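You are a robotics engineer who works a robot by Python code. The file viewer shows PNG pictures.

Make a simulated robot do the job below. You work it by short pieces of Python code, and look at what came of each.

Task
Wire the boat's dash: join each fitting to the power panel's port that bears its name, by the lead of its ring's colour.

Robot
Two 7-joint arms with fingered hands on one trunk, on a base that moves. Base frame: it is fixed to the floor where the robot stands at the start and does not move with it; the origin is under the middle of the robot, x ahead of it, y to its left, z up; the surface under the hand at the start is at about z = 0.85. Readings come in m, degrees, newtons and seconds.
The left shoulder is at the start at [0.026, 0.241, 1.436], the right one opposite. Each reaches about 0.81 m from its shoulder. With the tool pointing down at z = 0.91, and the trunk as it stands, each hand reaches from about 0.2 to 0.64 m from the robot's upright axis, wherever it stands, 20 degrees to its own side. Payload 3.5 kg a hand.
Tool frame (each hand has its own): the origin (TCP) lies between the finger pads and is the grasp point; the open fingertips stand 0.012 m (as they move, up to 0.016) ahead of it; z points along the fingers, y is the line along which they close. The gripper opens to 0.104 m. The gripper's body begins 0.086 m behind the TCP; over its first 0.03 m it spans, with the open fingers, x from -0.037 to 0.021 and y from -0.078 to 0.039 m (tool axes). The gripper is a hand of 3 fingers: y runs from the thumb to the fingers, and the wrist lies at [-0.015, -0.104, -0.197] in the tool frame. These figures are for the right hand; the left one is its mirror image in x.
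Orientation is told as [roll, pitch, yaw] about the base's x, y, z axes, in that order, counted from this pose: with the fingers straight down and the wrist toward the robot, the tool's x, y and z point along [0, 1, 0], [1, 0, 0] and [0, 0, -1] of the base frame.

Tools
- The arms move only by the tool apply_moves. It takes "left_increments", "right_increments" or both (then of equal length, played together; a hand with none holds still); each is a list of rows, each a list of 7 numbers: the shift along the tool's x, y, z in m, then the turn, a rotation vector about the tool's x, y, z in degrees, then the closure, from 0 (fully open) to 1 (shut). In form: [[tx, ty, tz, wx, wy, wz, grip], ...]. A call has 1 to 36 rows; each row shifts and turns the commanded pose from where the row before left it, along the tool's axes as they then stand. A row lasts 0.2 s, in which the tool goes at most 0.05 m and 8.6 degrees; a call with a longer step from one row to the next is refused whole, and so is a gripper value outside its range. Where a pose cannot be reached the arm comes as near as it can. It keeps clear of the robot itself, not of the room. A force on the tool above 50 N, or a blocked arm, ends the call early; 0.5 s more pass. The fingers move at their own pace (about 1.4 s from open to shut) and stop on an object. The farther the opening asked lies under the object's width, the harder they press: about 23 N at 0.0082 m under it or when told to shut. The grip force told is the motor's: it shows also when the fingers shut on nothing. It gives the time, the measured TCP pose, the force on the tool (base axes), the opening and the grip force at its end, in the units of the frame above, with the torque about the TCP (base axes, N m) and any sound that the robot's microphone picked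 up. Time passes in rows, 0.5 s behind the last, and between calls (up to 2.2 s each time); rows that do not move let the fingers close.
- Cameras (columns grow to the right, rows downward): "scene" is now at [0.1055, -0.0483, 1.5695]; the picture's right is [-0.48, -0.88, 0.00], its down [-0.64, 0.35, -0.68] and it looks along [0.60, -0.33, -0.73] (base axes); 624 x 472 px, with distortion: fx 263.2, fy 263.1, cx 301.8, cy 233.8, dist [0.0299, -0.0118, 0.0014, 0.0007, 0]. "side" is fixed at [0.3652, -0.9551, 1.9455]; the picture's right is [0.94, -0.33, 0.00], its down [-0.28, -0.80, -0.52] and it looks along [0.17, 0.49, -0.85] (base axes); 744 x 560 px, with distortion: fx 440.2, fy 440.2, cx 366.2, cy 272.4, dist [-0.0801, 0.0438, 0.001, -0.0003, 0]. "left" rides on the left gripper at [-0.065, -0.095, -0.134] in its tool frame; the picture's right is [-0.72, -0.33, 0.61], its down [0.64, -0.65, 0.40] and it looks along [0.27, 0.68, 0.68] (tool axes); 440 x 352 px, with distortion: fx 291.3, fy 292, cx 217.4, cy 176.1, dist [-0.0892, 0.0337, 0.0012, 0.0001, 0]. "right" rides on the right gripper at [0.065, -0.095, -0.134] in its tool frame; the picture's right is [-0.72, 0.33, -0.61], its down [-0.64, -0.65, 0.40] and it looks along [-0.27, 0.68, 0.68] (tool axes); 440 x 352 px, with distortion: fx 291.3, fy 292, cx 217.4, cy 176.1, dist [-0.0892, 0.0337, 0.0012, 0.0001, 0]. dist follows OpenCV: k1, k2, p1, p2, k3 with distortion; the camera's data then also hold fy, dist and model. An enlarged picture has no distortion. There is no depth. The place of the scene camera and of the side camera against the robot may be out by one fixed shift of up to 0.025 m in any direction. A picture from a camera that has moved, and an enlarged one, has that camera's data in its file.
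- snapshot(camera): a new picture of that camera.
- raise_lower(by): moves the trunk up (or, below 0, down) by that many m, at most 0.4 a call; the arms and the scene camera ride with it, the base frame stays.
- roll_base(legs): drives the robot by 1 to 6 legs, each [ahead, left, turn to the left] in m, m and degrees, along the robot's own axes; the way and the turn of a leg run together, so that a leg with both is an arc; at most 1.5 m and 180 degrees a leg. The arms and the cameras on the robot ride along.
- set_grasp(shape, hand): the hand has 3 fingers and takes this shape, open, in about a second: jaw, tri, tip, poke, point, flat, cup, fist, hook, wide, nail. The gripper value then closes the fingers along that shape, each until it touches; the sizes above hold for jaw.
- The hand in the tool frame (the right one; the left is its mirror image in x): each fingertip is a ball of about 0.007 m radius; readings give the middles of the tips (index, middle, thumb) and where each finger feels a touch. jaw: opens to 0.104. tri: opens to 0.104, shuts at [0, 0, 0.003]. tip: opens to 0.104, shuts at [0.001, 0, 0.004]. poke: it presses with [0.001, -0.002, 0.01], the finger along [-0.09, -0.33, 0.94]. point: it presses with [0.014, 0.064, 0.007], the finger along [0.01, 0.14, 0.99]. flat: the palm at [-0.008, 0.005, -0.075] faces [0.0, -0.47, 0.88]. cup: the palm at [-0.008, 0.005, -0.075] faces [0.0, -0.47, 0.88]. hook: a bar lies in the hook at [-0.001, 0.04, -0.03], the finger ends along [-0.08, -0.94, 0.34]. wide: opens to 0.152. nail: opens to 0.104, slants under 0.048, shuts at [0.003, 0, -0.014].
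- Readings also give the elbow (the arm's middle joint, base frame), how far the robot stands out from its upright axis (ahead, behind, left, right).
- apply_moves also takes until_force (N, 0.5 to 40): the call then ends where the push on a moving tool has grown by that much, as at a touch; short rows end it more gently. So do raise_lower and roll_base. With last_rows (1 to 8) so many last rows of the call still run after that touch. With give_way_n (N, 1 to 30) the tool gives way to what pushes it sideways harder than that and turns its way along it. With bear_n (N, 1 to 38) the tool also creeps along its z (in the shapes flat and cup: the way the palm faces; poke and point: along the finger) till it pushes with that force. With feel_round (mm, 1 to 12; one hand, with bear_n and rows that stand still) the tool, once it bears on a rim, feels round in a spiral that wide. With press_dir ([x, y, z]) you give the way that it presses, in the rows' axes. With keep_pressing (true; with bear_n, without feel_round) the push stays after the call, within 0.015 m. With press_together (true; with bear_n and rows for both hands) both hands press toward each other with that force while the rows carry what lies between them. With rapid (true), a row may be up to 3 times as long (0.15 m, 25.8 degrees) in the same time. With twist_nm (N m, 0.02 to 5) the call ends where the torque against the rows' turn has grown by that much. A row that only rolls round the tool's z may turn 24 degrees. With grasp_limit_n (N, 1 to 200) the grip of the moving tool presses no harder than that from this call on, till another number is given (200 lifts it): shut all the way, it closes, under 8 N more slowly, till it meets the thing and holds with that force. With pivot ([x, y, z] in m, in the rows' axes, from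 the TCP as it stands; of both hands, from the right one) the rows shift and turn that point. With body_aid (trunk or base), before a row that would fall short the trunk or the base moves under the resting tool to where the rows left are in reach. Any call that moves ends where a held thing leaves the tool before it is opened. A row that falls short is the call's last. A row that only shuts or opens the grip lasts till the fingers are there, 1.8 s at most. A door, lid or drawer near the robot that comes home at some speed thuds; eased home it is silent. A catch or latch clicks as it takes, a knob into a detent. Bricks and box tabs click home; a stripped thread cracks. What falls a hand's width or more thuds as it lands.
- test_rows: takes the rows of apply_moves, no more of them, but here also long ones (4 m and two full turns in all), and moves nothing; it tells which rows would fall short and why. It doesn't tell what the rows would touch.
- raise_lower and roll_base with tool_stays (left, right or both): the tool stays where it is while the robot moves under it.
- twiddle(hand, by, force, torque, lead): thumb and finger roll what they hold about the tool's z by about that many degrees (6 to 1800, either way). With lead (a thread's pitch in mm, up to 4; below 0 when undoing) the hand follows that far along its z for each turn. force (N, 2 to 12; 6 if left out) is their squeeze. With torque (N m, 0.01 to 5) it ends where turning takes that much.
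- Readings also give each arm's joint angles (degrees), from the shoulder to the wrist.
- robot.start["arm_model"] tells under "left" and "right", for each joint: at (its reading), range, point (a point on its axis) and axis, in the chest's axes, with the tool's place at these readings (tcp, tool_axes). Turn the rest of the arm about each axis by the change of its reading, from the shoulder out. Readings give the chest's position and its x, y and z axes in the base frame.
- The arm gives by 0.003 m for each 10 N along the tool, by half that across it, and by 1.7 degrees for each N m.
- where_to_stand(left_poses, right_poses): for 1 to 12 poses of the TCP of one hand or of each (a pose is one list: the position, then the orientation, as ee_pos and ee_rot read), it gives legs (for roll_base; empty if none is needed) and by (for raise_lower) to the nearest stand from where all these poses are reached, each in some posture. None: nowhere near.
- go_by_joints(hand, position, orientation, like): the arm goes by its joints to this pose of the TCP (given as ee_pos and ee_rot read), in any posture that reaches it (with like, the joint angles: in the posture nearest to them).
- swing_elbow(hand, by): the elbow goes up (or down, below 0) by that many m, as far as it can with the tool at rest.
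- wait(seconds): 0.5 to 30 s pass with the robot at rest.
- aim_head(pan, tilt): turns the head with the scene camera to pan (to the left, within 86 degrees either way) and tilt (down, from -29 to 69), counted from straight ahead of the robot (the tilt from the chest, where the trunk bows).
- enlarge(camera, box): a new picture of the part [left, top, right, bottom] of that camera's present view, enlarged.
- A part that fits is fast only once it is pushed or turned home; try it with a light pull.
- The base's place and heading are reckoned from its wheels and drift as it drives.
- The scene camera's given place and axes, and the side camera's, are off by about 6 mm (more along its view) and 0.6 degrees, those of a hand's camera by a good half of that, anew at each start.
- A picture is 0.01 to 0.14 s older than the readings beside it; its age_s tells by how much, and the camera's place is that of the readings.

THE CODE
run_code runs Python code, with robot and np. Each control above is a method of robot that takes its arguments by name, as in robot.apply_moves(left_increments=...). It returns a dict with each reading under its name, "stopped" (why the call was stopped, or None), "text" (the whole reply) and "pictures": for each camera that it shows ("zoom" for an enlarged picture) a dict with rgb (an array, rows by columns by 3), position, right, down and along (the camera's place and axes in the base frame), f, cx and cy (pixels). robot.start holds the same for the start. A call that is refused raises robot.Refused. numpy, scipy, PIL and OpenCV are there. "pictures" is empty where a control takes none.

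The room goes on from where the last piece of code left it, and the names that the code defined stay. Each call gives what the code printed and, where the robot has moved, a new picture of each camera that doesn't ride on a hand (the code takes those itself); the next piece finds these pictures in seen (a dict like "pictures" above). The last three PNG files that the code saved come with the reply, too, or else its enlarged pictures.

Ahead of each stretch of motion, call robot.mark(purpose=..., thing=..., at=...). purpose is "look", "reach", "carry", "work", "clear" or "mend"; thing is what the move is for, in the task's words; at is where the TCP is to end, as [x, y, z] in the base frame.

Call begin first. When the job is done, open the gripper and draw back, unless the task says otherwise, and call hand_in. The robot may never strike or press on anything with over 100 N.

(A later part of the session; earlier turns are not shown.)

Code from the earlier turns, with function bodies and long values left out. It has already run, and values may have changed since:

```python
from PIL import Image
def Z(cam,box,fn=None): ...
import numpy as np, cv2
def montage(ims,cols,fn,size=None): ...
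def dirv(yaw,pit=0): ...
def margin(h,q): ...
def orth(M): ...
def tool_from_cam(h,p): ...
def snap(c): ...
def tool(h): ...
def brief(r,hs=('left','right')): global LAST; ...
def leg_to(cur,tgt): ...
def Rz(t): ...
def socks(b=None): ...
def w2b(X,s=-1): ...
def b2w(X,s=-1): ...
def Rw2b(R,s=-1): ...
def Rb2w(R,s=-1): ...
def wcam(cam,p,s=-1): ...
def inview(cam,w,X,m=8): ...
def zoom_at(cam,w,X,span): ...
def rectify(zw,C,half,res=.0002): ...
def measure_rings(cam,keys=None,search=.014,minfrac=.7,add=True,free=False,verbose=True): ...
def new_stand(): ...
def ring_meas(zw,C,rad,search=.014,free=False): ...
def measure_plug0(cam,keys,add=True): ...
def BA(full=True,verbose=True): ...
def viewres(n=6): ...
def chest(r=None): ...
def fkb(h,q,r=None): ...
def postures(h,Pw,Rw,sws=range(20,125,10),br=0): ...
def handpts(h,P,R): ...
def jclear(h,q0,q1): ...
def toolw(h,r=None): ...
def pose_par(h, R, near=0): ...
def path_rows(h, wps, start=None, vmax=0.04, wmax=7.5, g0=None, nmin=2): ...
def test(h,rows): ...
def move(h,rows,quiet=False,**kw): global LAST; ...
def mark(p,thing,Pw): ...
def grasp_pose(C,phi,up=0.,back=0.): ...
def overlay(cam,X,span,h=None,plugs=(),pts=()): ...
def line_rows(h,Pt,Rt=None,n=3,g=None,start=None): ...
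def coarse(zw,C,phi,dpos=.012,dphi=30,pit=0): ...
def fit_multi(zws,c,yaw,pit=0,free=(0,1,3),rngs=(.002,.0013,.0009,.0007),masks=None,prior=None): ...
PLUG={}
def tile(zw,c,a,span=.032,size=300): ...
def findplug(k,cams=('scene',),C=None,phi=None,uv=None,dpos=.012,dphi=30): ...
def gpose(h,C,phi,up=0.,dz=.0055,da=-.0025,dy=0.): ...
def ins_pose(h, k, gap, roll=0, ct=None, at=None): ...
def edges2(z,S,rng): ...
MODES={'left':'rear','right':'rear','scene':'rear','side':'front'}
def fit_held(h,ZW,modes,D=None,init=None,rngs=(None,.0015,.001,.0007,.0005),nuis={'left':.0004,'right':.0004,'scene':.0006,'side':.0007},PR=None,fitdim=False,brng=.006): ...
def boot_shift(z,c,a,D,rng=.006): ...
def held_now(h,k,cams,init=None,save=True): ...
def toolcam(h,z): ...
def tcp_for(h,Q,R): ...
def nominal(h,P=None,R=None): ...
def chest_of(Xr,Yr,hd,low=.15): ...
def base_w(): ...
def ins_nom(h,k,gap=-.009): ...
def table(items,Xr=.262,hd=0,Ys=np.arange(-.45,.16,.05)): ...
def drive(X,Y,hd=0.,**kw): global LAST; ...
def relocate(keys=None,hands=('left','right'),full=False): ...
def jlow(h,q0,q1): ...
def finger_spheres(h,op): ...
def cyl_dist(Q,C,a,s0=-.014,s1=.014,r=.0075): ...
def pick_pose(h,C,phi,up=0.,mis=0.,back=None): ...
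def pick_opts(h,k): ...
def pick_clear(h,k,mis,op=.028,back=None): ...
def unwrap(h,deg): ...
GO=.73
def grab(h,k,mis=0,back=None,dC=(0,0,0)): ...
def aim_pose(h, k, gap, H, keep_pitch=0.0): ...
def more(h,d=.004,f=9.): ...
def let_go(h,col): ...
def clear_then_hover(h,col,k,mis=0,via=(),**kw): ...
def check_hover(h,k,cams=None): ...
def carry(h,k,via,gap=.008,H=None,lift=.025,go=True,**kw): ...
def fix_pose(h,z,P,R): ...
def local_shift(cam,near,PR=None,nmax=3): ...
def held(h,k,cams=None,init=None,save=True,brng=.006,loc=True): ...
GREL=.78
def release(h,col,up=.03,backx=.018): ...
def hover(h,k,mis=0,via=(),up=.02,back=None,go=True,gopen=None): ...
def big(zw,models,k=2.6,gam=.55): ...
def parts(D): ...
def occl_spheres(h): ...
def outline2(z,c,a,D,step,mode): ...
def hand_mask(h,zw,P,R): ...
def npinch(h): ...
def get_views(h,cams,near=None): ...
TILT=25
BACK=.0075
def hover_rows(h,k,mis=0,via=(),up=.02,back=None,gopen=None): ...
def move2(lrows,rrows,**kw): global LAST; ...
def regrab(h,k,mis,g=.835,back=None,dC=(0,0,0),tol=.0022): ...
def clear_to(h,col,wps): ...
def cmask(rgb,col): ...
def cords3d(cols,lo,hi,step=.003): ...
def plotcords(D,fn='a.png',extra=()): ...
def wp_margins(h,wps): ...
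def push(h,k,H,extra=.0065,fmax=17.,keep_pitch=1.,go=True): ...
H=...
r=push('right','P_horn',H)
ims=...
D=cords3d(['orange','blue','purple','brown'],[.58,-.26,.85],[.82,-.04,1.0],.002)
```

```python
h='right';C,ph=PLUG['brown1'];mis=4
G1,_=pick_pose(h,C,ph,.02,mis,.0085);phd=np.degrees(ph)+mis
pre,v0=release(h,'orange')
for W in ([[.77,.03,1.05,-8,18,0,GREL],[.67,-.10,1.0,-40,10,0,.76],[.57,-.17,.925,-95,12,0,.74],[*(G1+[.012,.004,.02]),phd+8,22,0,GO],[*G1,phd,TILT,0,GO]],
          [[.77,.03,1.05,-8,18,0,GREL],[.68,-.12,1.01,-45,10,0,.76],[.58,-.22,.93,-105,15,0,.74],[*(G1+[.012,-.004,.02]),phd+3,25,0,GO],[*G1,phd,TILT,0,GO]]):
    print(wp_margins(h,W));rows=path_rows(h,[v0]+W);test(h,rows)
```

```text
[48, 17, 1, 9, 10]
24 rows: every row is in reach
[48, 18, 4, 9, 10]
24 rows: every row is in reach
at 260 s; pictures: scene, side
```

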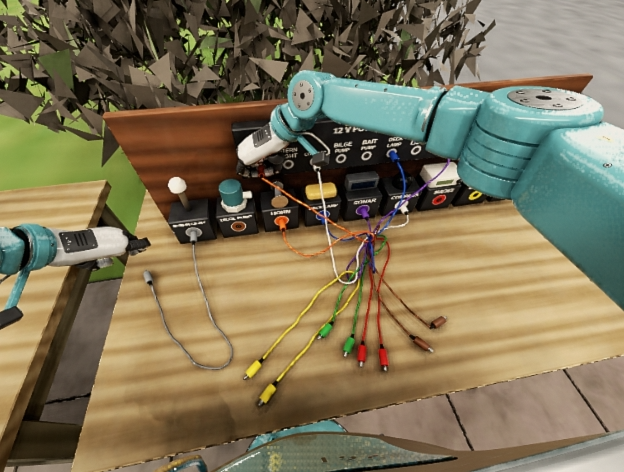

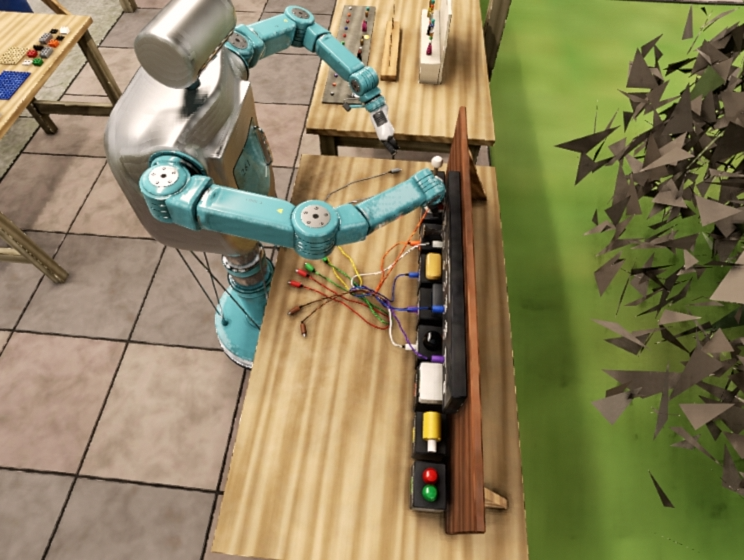

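```python
def go_next(h,col,k,W,mis=0,back=.0085,up=.02,gopen=None):
    C,ph=PLUG[k];G1,_=pick_pose(h,C,ph,up,mis,back);phd=unwrap(h,np.degrees(ph)+mis)
    pre,v0=release(h,col);WW=[v0]+[list(w) for w in W]+[[*G1,phd,TILT,0,gopen or GO]]
    if not test(h,path_rows(h,WW)): return None
    mark('clear',col+' lead',v0[:3]);move(h,pre,quiet=True)
    mark('reach',k[:-1]+' lead',pick_pose(h,C,ph,0,mis,back)[0]);rows=path_rows(h,WW)
    r=move(h,rows);print('err',np.round((toolw(h)[0]-G1)*1000,1));return r
r=go_next('right','orange','brown1',W[:-1],mis=4)
if r: dC=check_hover('right','brown1',('right','side'))
```

```text
24 rows: every row is in reach
t 267.4 stopped None
right [0.3777, -0.3653, 0.8661] [-25.1, -0.1, -69.8] F [0.0, 0.7, 0.2] open 0.027 gf 0.1 q [72.2, 35.0, -122.3, 126.5, 46.0, -112.5, 142.3]
  * right joints allow a turn about the tool's z of : [30.0, -300.0]
err [ 1.1 -2.  -0. ]
brown1 right [ 0.4949 -0.1834  0.8574] -131.4 score 0.49 err 0.29
brown1 side [ 0.4926 -0.1816  0.8574] -141.6 score 0.44 err 0.39
hand cam - planned [-0.5 -2.8  0. ] 8.2
at 267 s; pictures: scene, side, a.png
```

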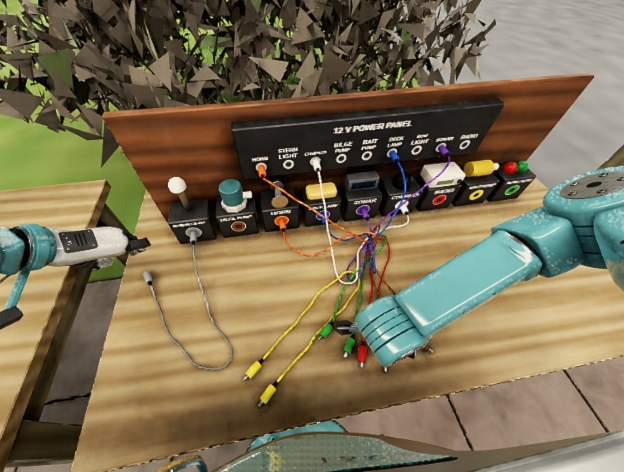

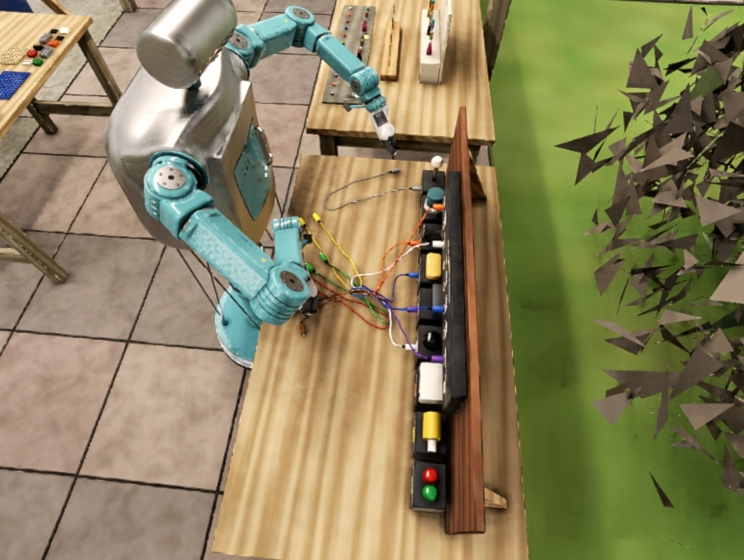

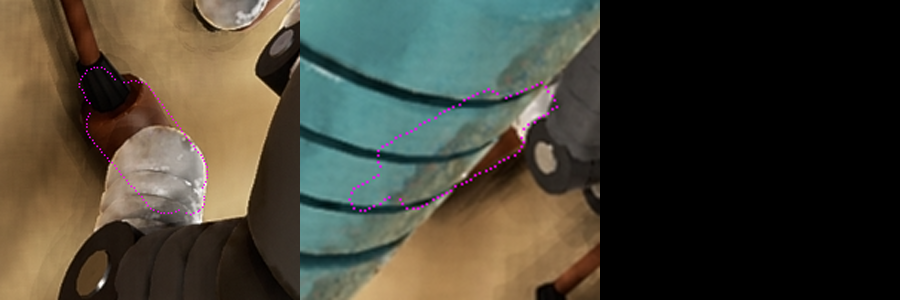

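```python
C,ph=PLUG['brown1'];Image.fromarray(overlay('right',C,.10,'right',[(C,dirv(ph))])).save('b.png')
r=grab('right','brown1',4,back=.0085)
if r:
    H0=held('right',None);print(np.round(H0['x'],4))
    V=[[.565,-.205,.905,-105,15,0,1],[.66,-.17,.975,-50,10,0,1],[.76,-.115,1.015,-12,18,0,1]]
    print(wp_margins('right',V));carry('right','P_bilge',via=V,H=H0,vmax=.03,go=False,lift=.02)
```

```text
touch [[0.0067, 0.0169, -0.0077], None, None] dz 0.0 err [ 0.2 -0.6] True
t 271.0 stopped None
right [0.3688, -0.3657, 0.8469] [-25.2, -0.2, -69.9] F [-1.6, -1.4, 4.4] open 0.0089 gf 15.4 q [69.6, 35.0, -123.7, 124.5, 43.0, -111.1, 142.7]
  * right_touch : [[0.0046, 0.0079, -0.0119], None, [0.0034, -0.0084, -0.0149]]
  * right joints allow a turn about the tool's z of : [30.0, -110.0]
held: along,y,up mm [ 6.3 -1.2  1. ] yaw,pitch [ 5.2 -3.5] sd [0.5 0.6] tip sd y,z 0.43 0.48 nuis [0.1 0.5]
[ 0.0063 -0.0012  0.001   0.0914 -0.0606  0.0001  0.0005]
[5, 16, 42]
23 rows: every row is in reach
at 271 s; pictures: scene, side, b.png, a.png
```

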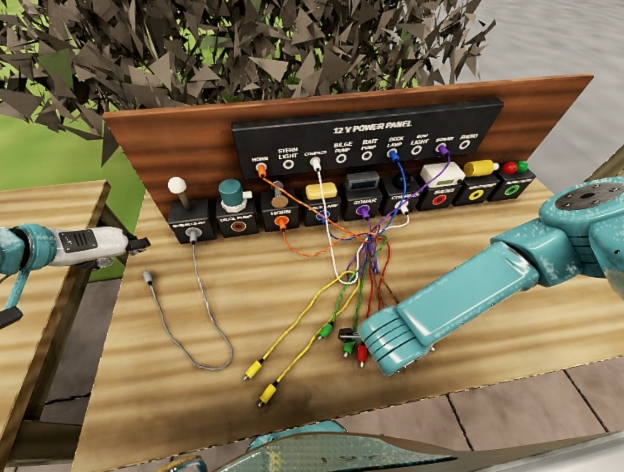

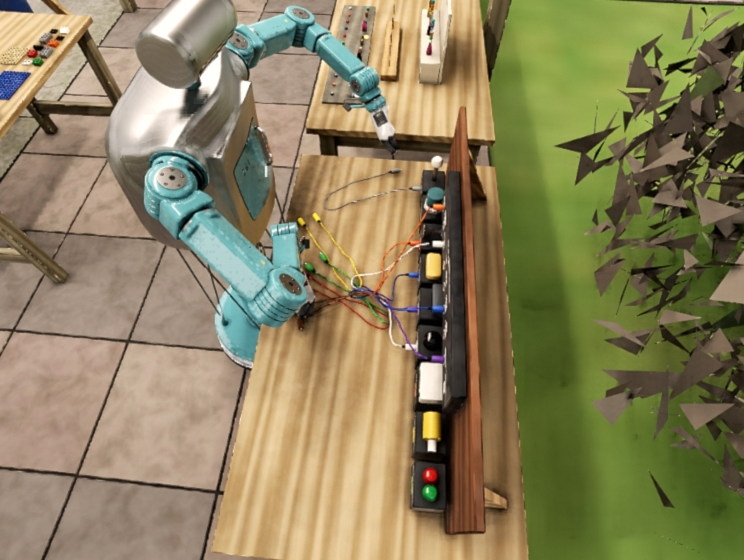

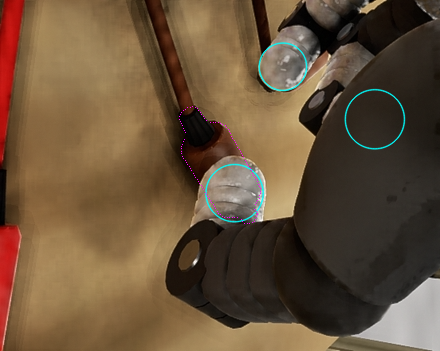

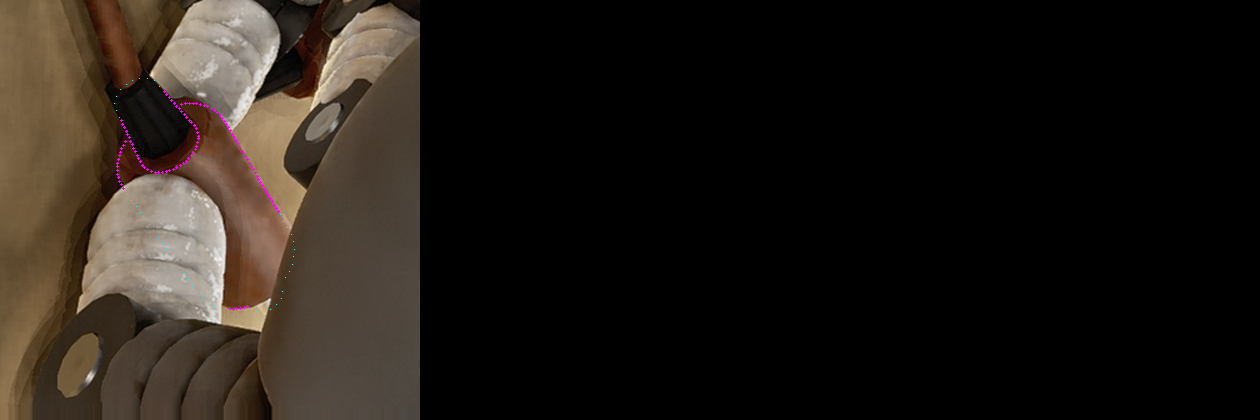

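```python
H0['x'][:5]=[.0055,0,0,0,.05]
r=carry('right','P_bilge',via=V,H=H0,vmax=.03,lift=.02)
if r: H=held('right','P_bilge',('right','scene'),H0['x']);z=Z('scene',[240,130,460,380],'b.png')
```

```text
23 rows: every row is in reach
t 276.2 stopped None
right [0.7215, -0.443, 1.0119] [-21.1, -0.4, 65.2] F [0.2, 0.2, -0.9] open 0.007 gf 10.2 q [89.1, 39.7, -98.1, 69.3, 122.6, -46.1, -83.1]
  * right_touch : [[0.0028, 0.0067, -0.0129], None, [0.0023, -0.0092, -0.0143]]
  * right joints allow a turn about the tool's z of : [30.0, -70.0]
   right shift [-1.3  1.5  0.7] ['F_deck', 'F_sonar', 'P_horn']
   scene shift [-0.5  0.6 -0.5] ['P_compass', 'P_stern', 'P_deck']
held: along,y,up mm [ 8.8  1.  -2.7] yaw,pitch [-0.6  3. ] sd [0.5 0.5] tip sd y,z 0.37 0.45 nuis [ 0.2  0.5 -1.4  0.9]
tip-socket mm [-6.4 -0.7 -3.2] axis deg [-0.9 -1. ]
at 278 s; pictures: scene, side, a.png, b.png
```

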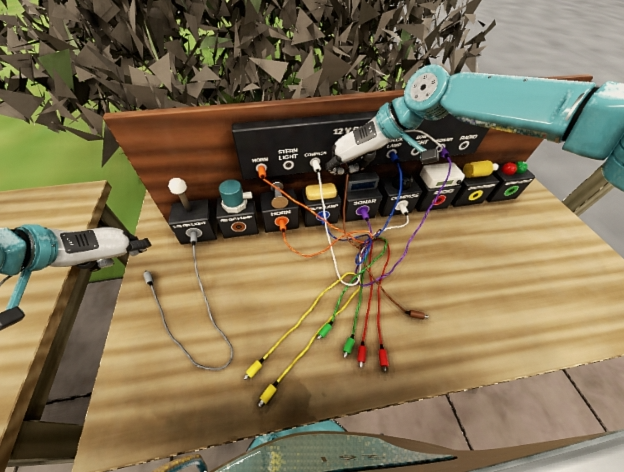

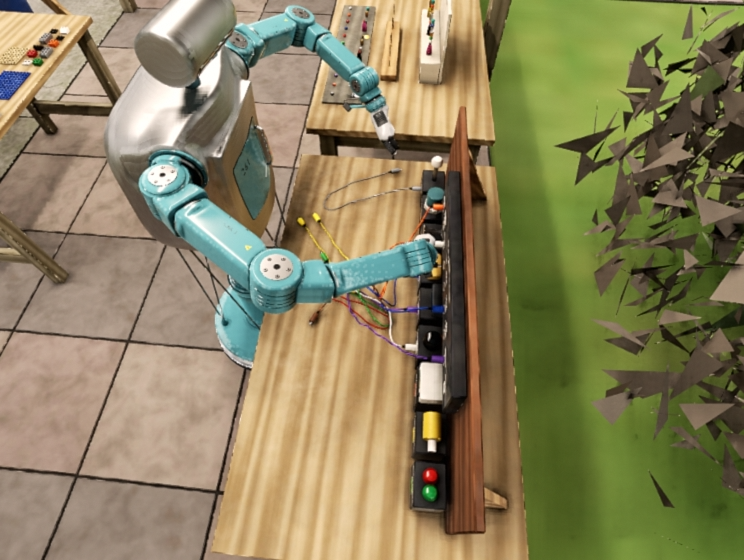

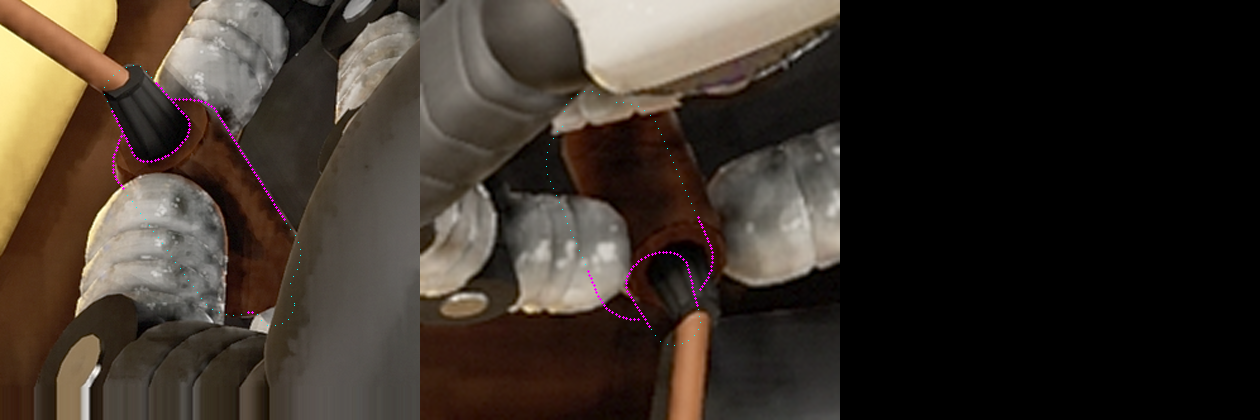

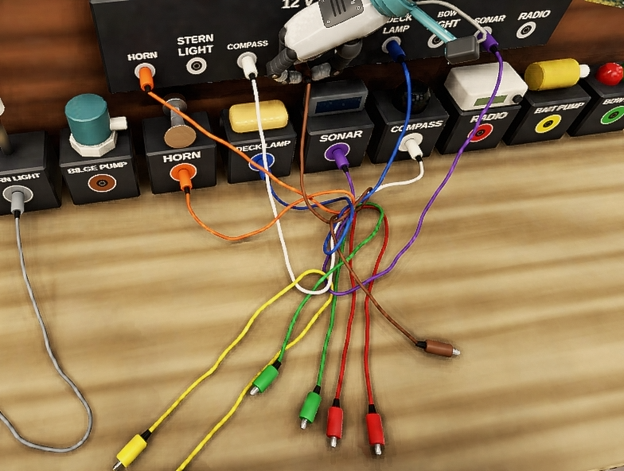

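```python
def boost(rgb):
    f=cv2.GaussianBlur(rgb.astype(np.float32),(0,0),1.0);L=f.mean(2)
    ratio=np.clip(((f[...,0]-(f[...,1]+f[...,2])/2)/(f.sum(2)+18)-.05)/.22,0,1)
    g=255*(L/255)**.75
    return np.clip(np.stack([g*(1-ratio)+230*ratio,g*(1-ratio)+90*ratio,g*(1-ratio)+20*ratio],-1),0,255).astype(np.uint8)
def held_b(h,k,cams=None,init=None,brng=.004,loc=True,skip0=False):
    ZW,PR=get_views(h,cams or (h,),socks()[k] if (k and loc) else None);x=np.array([BACK,0,0,0,0]) if init is None else init[:5]
    for z in ZW.values(): z['rgb']=boost(z['rgb'])
    c,a,ims,x=fit_held(h,ZW,MODES,PR=PR,init=x,brng=brng,**({'rngs':(.002,.0012,.0008,.0005)} if skip0 else {}))
    if k: print('tip-socket mm',np.round((c+a*.023-socks()[k])*1000,1),'axis deg',np.round(np.degrees([np.arctan2(a[1],a[0]),np.arcsin(a[2])]),1))
    montage(ims,3,'a.png')
    P,R=PR;return dict(c=c,a=a,PR=PR,ct=R.T@(c-P),at=R.T@a,x=x,ims=ims)
H=held_b('right','P_bilge',('right','scene'),np.array([.007,0,-.0008,0,.07]))
```

```text
right shift [-1.2  1.5  0.9] ['F_deck', 'F_sonar', 'P_horn']
   scene shift [-0.6  0.7 -0.5] ['P_compass', 'P_stern', 'P_deck']
held: along,y,up mm [ 8.1 -0.1 -1.3] yaw,pitch [-2.4  4.4] sd [0.7 0.7] tip sd y,z 0.53 0.59 nuis [-0.4  0.2 -0.4 -0.9]
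tip-socket mm [-7.  -2.8 -0.9] axis deg [-2.7  0.4]
at 279 s; pictures: a.png
```

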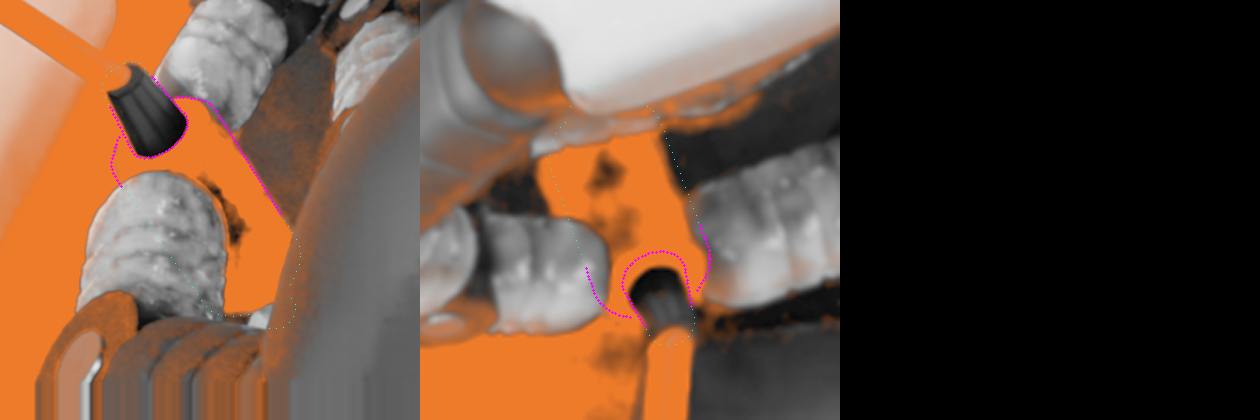

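```python
def boost(rgb): return np.clip(cv2.GaussianBlur(rgb.astype(np.float32),(0,0),.8)*np.array([3.2,2.2,2.2]),0,255).astype(np.uint8)
H=held_b('right','P_bilge',('right','scene'),np.array([.007,0,-.0008,0,.07]))
```

```text
   right shift [-1.2  1.5  0.9] ['F_deck', 'F_sonar', 'P_horn']
   scene shift [-0.6  0.7 -0.5] ['P_compass', 'P_stern', 'P_deck']
held: along,y,up mm [ 8.4  0.2 -1.1] yaw,pitch [-1.2  4.4] sd [0.5 0.5] tip sd y,z 0.42 0.49 nuis [-0.5  0.2 -1.  -1.1]
tip-socket mm [-6.6 -1.9 -0.7] axis deg [-1.6  0.4]
at 279 s; pictures: a.png
```

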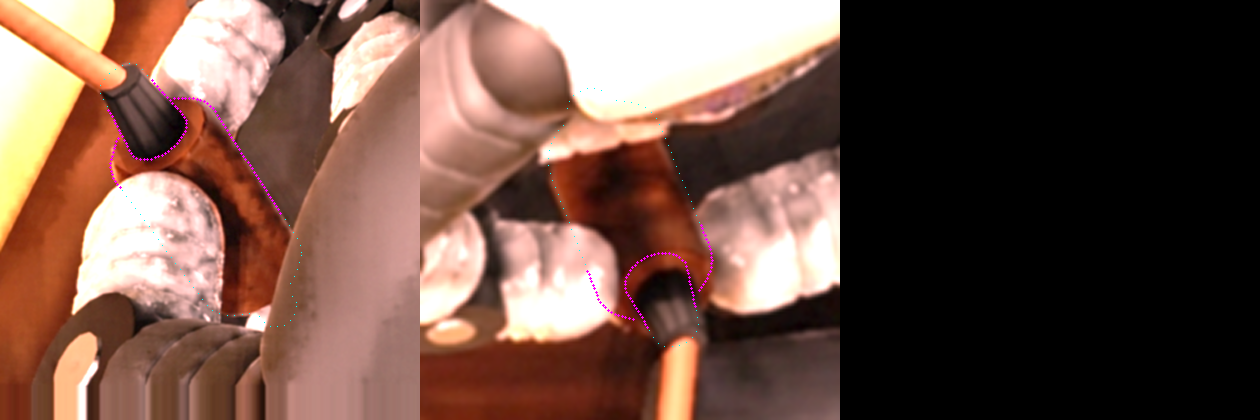

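```python
def boost(rgb):
    f=cv2.GaussianBlur(rgb.astype(np.float32),(0,0),.8);red=np.clip(f[...,0]-(f[...,1]+f[...,2])/2-3,0,None);L=f[...,1]
    return np.clip(np.stack([L+4.5*red,L+1.2*red,L],-1),0,255).astype(np.uint8)
for init in ([.007,0,-.0008,0,.07],[.0065,0,-.001,0,.12]):
    H=held_b('right','P_bilge',('right','scene'),np.array(init))
```

```text
right shift [-1.2  1.5  0.9] ['F_deck', 'F_sonar', 'P_horn']
   scene shift [-0.6  0.7 -0.5] ['P_compass', 'P_stern', 'P_deck']
held: along,y,up mm [ 7.8 -0.1 -1.4] yaw,pitch [-0.4  3.6] sd [0.5 0.5] tip sd y,z 0.45 0.51 nuis [ 0.   0.4 -0.4  0.2]
tip-socket mm [-7.3 -1.7 -1.4] axis deg [-0.8 -0.3]
   right shift [-1.2  1.5  0.9] ['F_deck', 'F_sonar', 'P_horn']
   scene shift [-0.6  0.7 -0.5] ['P_compass', 'P_stern', 'P_deck']
held: along,y,up mm [ 7.8  0.  -1.5] yaw,pitch [-0.2  3.4] sd [0.6 0.6] tip sd y,z 0.48 0.54 nuis [ 0.   0.3 -0.4  0.2]
tip-socket mm [-7.2 -1.5 -1.6] axis deg [-0.6 -0.5]
at 279 s; pictures: a.png
```

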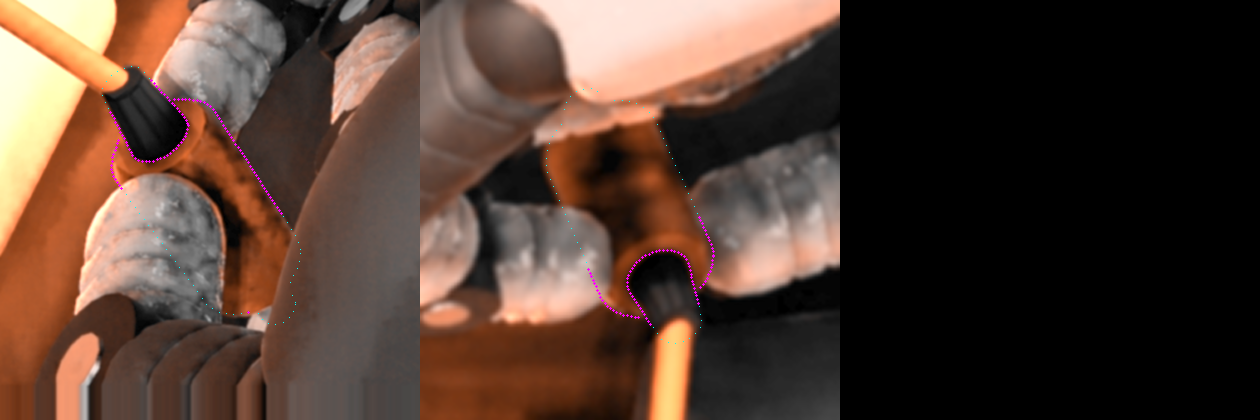

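```python
r=push('right','P_bilge',H)
if r: H2=held_b('right','P_bilge',('right','scene'),H['x'])
```

```text
10 rows: every row is in reach
t 281.2 stopped None
right [0.7379, -0.4459, 1.0147] [-22.3, -0.3, 66.4] F [-9.1, 5.0, -1.0] open 0.0077 gf 23.1 q [89.6, 36.2, -98.5, 62.8, 125.9, -47.7, -88.3]
  * right_touch : [[0.0016, 0.0053, -0.011], None, [0.0025, -0.0087, -0.0128]]
  * right joints allow a turn about the tool's z of : [30.0, -40.0]
  * heard : snap
F [-10.4   0.8  -1. ] heard snap
tip [10.5  0.5  0.1]
   right shift [-0.5  0.3  0.2] ['P_horn']
   scene shift [-0.6  0.7 -0.6] ['P_compass', 'P_stern', 'P_deck']
held: along,y,up mm [ 6.4  0.2 -1.1] yaw,pitch [-1.9  1.7] sd [0.6 0.5] tip sd y,z 0.49 0.53 nuis [-0.   0.2 -0.5 -0. ]
tip-socket mm [ 8.6  0.1 -0.3] axis deg [-1. -1.]
at 281 s; pictures: scene, side, a.png
```

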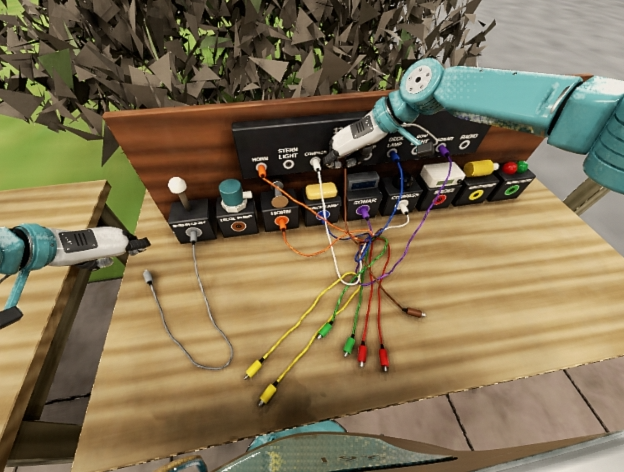

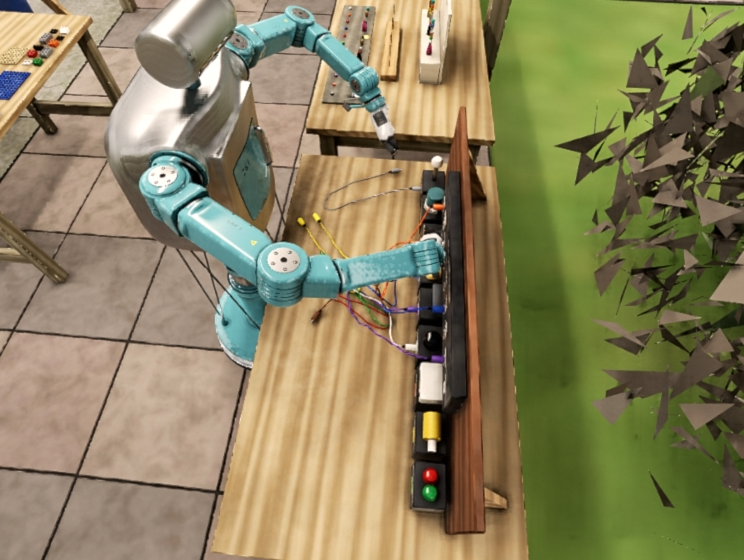

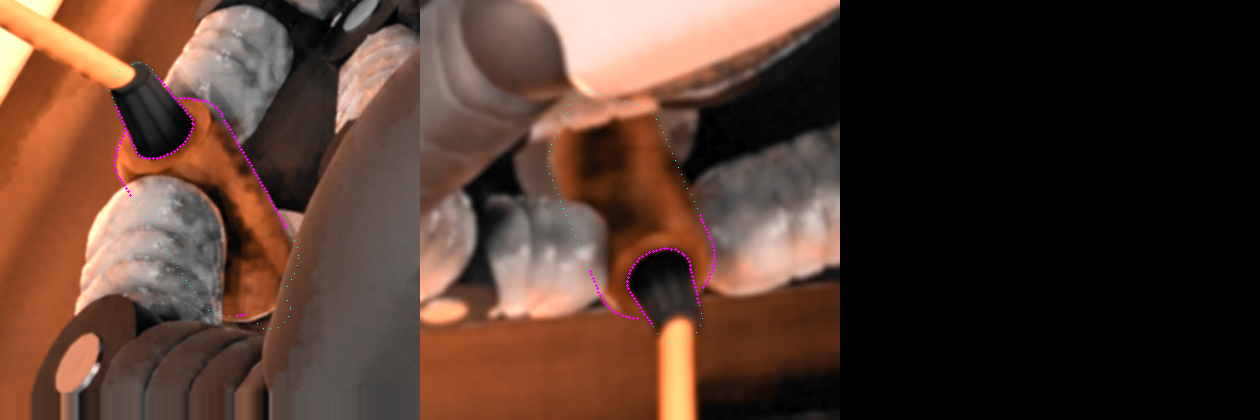

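```python
ims=[]
o,i=findplug('brown2',('scene','side'),uv=(414,312),phi=-115);ims+=i
for k,uv,ph in (('red2',(384,357),180),('red1',(363,354),170),('green2',(349,346),155),('green1',(326,330),135),('yellow1',(254,368),140),('yellow2',(267,394),140)):
    o,i=findplug(k,('scene',),uv=uv,phi=ph);ims+=i
montage(ims,4,'a.png')
z=Z('scene',[325,212,430,322],'b.png')
pick_opts('right','brown2')
```

```text
brown2 scene [ 0.5568 -0.1938  0.8574] -116.6 score 0.78 err 0.23
brown2 side [ 0.5558 -0.1931  0.8574] -116.5 score 0.79 err 0.11
red2 scene [ 0.4838 -0.0978  0.8574] 167.4 score 1.0 err 0.09
red1 scene [ 0.4972 -0.0596  0.8574] 157.2 score 0.96 err 0.08
green2 scene [ 0.5164 -0.0394  0.8574] 142.3 score 0.9 err 0.14
green1 scene [ 0.5536 -0.0001  0.8574] 126.6 score 0.82 err 0.17
yellow1 scene [0.5088 0.1463 0.8574] 127.1 score 0.94 err 0.08
yellow2 scene [0.4648 0.1242 0.8574] 130.8 score 0.98 err 0.11
brown2 mis -20 clear (49.1, 'red2') margin 14
brown2 mis -10 clear (50.2, 'red2') margin 14
brown2 mis 0 clear (53.2, 'red2') margin 15
brown2 mis 10 clear (57.2, 'red2') margin 18
brown2 mis 20 clear (61.8, 'red2') margin 16
at 281 s; pictures: a.png, b.png
```

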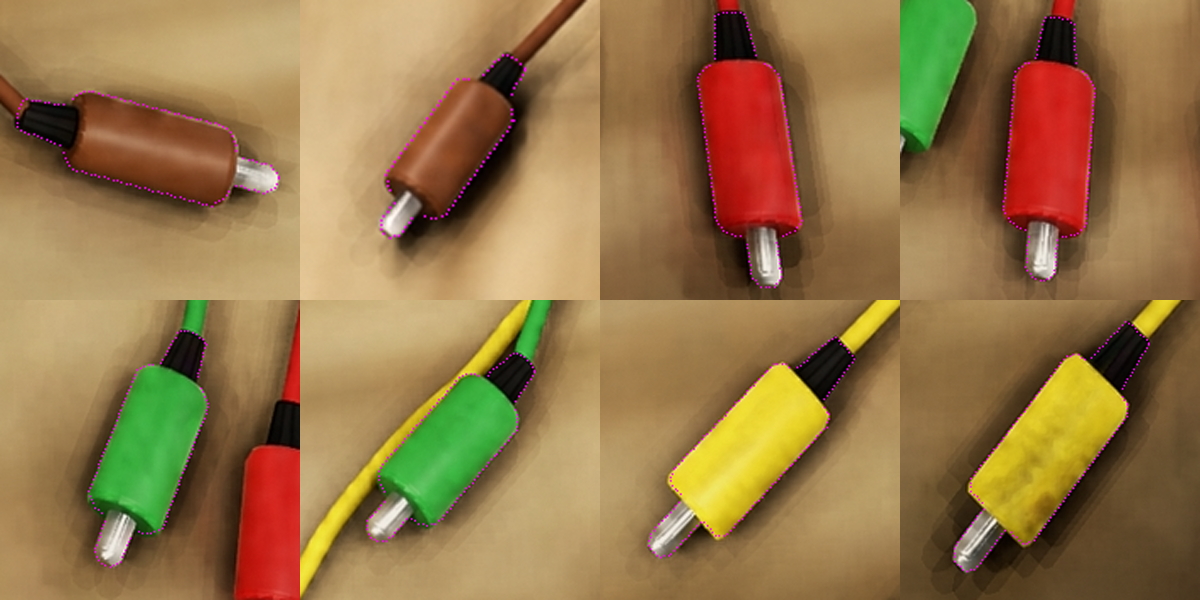

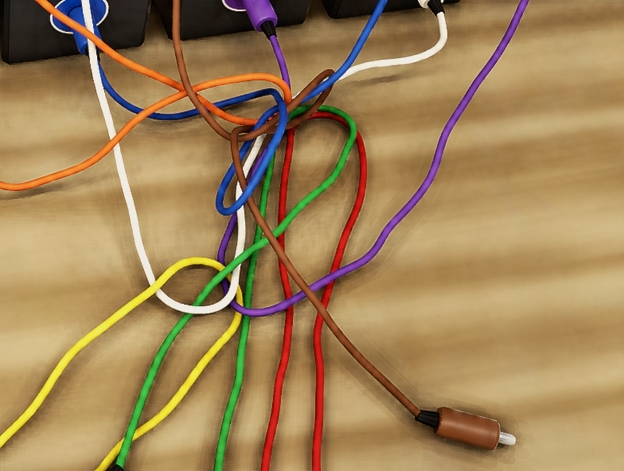

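```python
h='right';C,ph=PLUG['brown2'];G1,_=pick_pose(h,C,ph,.02,3,.0085)
W=[[.77,-.125,1.045,-12,16,0,GREL],[.665,-.18,.995,-55,10,0,.76],[*(G1+[.018,-.002,.035]),-104,20,0,GO]]
print(wp_margins(h,W))
r=go_next(h,'brown','brown2',W,mis=3)
if r:
    dC=check_hover(h,'brown2',(h,'side'));Image.fromarray(overlay(h,C,.10,h,[(C,dirv(ph))])).save('b.png')
```

```text
[47, 15, 10]
20 rows: every row is in reach
t 287.6 stopped None
right [0.4267, -0.3972, 0.8662] [-25.1, -0.2, -48.6] F [-0.4, 0.3, 0.1] open 0.0271 gf 0.0 q [67.7, 42.6, -115.7, 125.9, 24.1, -108.2, 111.9]
  * right joints allow a turn about the tool's z of : [50.0, -280.0]
err [-1.1 -0.   0.7]
brown2 right [ 0.5533 -0.1965  0.8574] -117.7 score 0.56 err 0.3
brown2 side [ 0.5561 -0.1924  0.8574] -116.8 score 0.45 err 0.25
hand cam - planned [-3.5 -2.8  0. ] -1.1
at 288 s; pictures: scene, side, a.png, b.png
```

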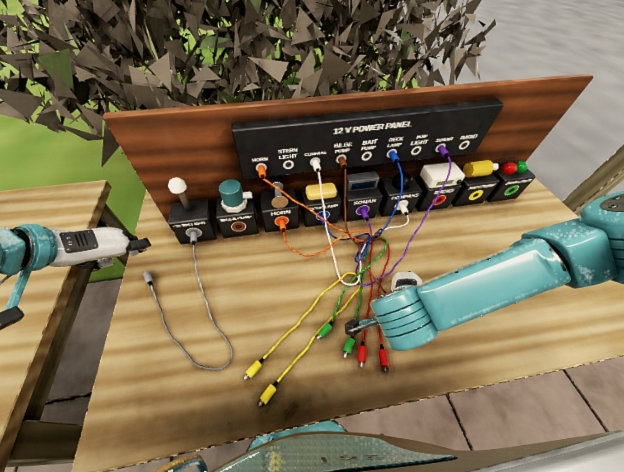

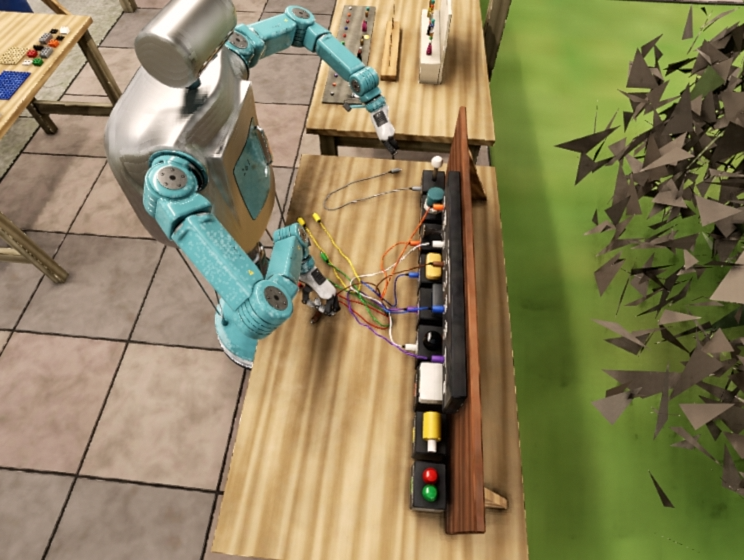

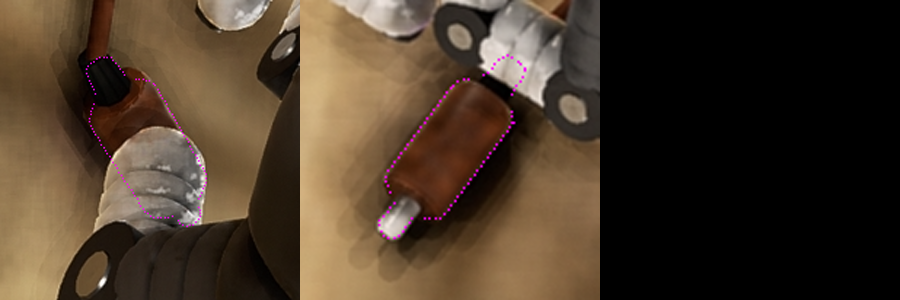

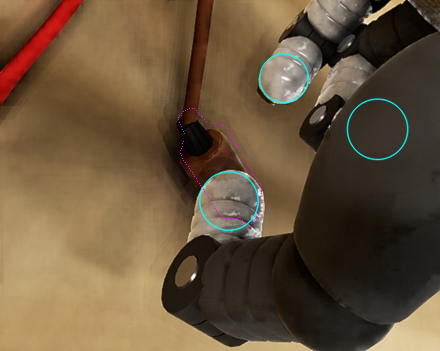

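```python
r=grab('right','brown2',3,back=.008,dC=dC*.3)
if r:
    H0=held_b('right',None,init=np.array([.006,0,0,0,.05]),brng=.006);print(np.round(H0['x'],4))
    V=[[.595,-.15,.925,-75,14,0,1],[.645,-.02,.965,-30,16,0,1],[.70,.115,.935,-8,20,0,1],[.745,.155,.90,-2,22,0,1]]
    print(wp_margins('right',V));carry('right','F_bilge',via=V,H=H0,vmax=.03,go=False,lift=.02)
```

```text
touch [[0.0066, 0.0174, -0.0064], None, None] dz 1.7 err [-0.3 -0.5] True
t 291.2 stopped None
right [0.4178, -0.4041, 0.8473] [-25.1, 0.3, -47.7] F [-0.3, 0.9, 0.9] open 0.0093 gf 10.1 q [65.7, 43.7, -117.3, 123.6, 21.0, -104.8, 111.5]
  * right_touch : [[0.003, 0.0061, -0.013], None, [0.003, -0.0085, -0.0145]]
  * right joints allow a turn about the tool's z of : [60.0, -90.0]
held: along,y,up mm [ 5.4 -0.1 -0.4] yaw,pitch [-4.2  2.9] sd [0.5 0.6] tip sd y,z 0.47 0.49 nuis [0.  0.2]
[ 0.0054 -0.0001 -0.0004 -0.0741  0.0512  0.      0.0002]
[4, 15, 43, 36]
23 rows: every row is in reach
at 291 s; pictures: scene, side, a.png
```

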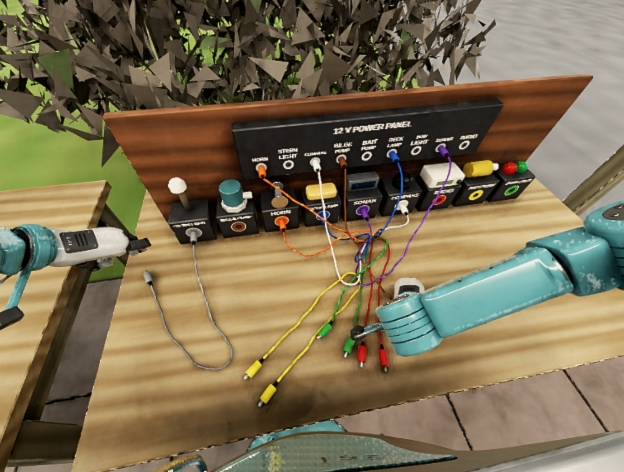

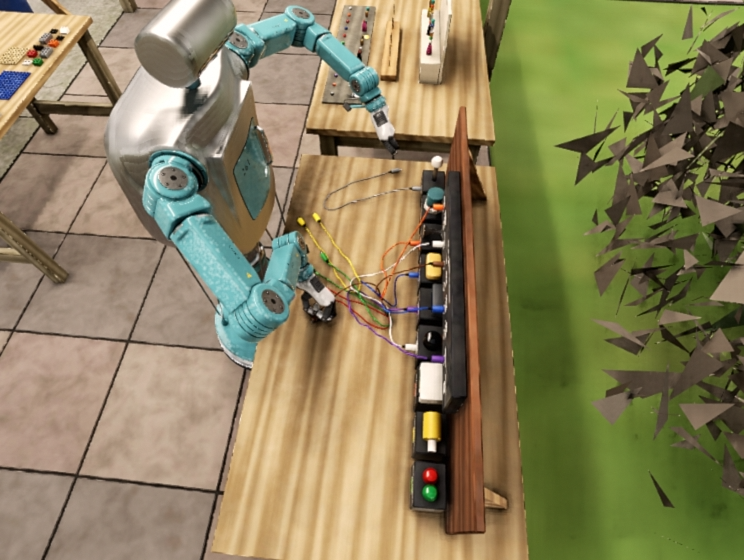

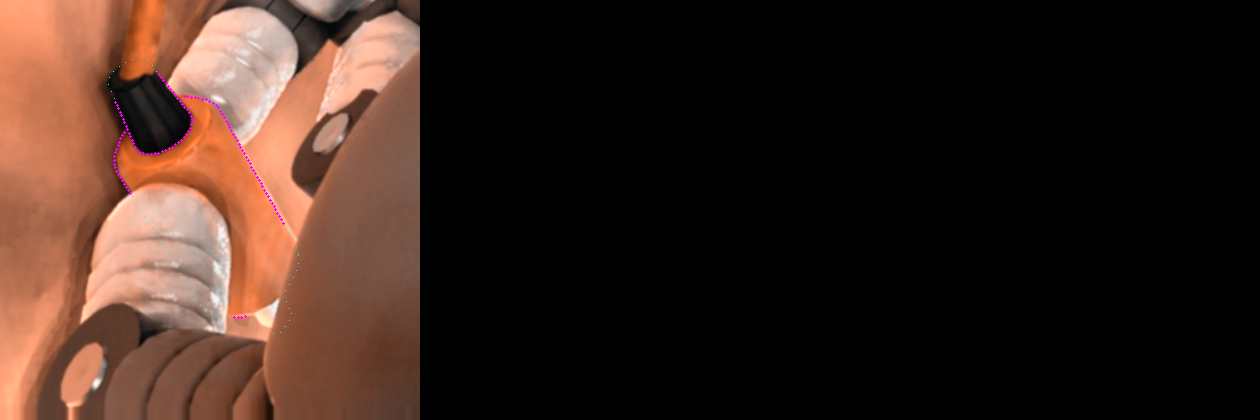

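```python
r=carry('right','F_bilge',via=V,H=H0,vmax=.027,lift=.02)
if r: H=held_b('right','F_bilge',('right','scene'),H0['x'],brng=.006);z=Z('scene',[200,130,420,340],'b.png')
```

```text
25 rows: every row is in reach
t 296.9 stopped None
right [0.7858, -0.179, 0.8777] [-21.0, 0.2, 65.7] F [0.4, -0.1, 0.2] open 0.0072 gf 10.0 q [93.1, -9.5, -147.9, 55.9, 19.7, 11.7, 66.4]
  * right_touch : [[0.0042, 0.0056, -0.0124], None, [0.0031, -0.0089, -0.0124]]
  * right joints allow a turn about the tool's z of : [130.0, -30.0]
   right shift [0. 0. 0.] []
   scene shift [-0.9  0.8 -0.3] ['F_stern', 'F_horn', 'P_horn']
held: along,y,up mm [ 6.  -0.1 -1.2] yaw,pitch [-0.1  5. ] sd [0.4 0.5] tip sd y,z 0.4 0.52 nuis [-0.5  0.2 -0.7 -0.9]
tip-socket mm [-8.9  1.9 -2.3] axis deg [-0.   0.9]
at 297 s; pictures: scene, side, a.png, b.png
```

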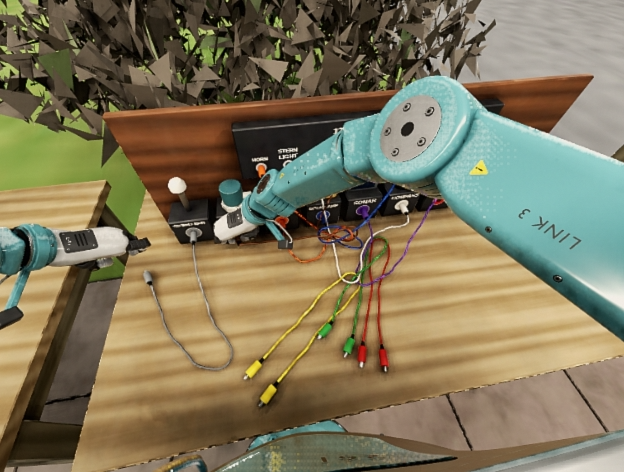

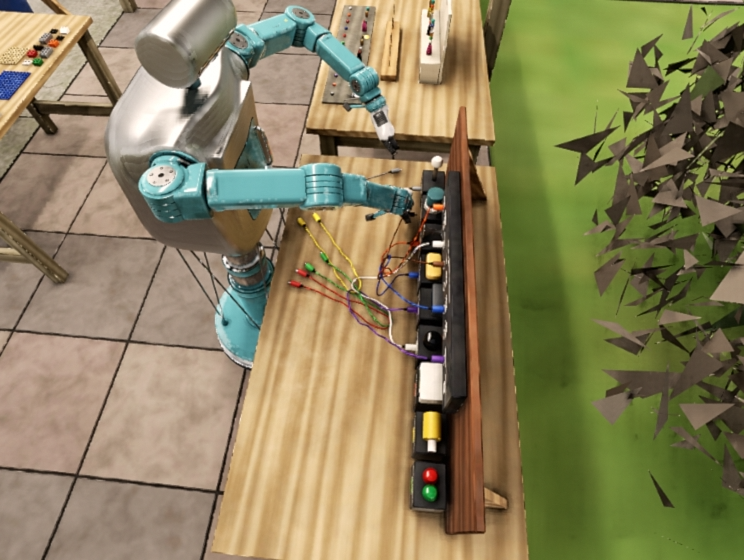

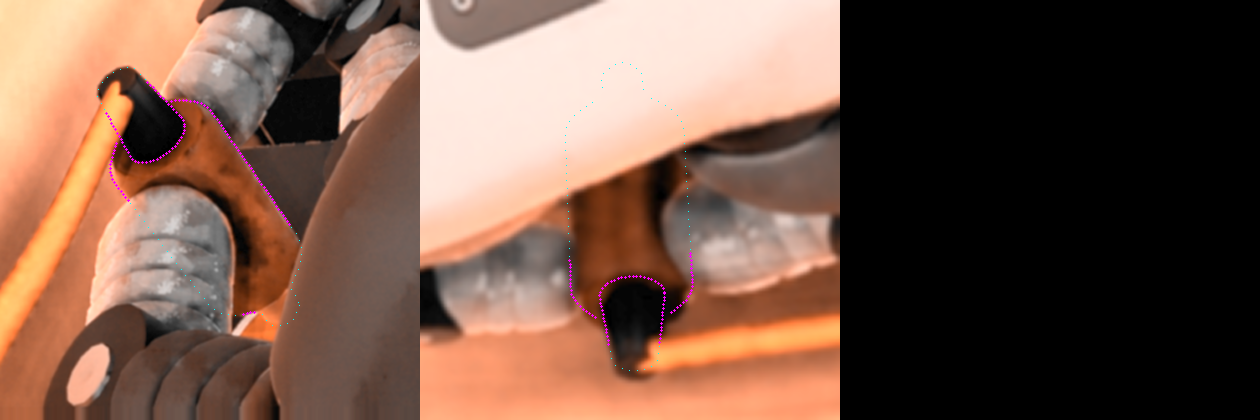

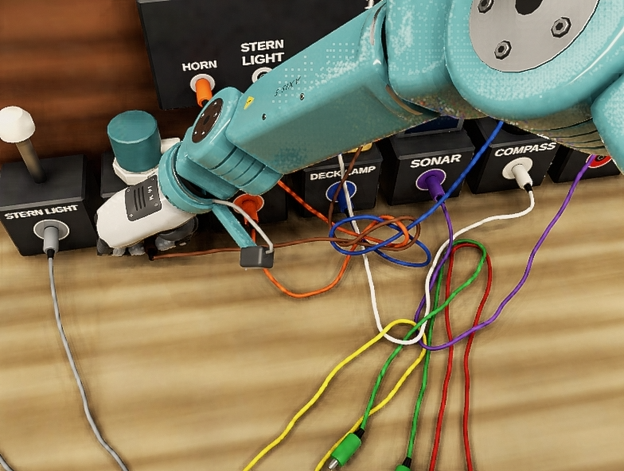

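```python
H['ct']=H['ct']+H['PR'][1].T@np.array([0,.0003,.0003])
r=push('right','F_bilge',H)
if r: H2=held_b('right','F_bilge',('right','scene'),H['x'])
```

```text
11 rows: every row is in reach
t 299.5 stopped None
right [0.8001, -0.187, 0.8806] [-20.7, 0.0, 66.0] F [-12.2, 3.5, -1.0] open 0.0064 gf 22.7 q [88.9, -8.1, -141.4, 47.7, -3.8, 17.3, 83.3]
  * right_touch : [[0.0039, 0.0057, -0.0114], None, [0.0035, -0.0088, -0.0122]]
  * right joints allow a turn about the tool's z of : [120.0, -20.0]
F [-12.6  -1.9  -1. ] heard None
tip [8.  0.4 0.2]
   right shift [0. 0. 0.] []
   scene shift [-0.9  0.7 -0.4] ['F_stern', 'F_deck']
held: along,y,up mm [ 3.5 -0.3 -1.5] yaw,pitch [-3.3  9.5] sd [0.5 0.6] tip sd y,z 0.39 0.5 nuis [-0.   0.4 -0.4  0.4]
tip-socket mm [ 5.4 -1.5  1.7] axis deg [-2.8  5. ]
at 299 s; pictures: scene, side, a.png
```

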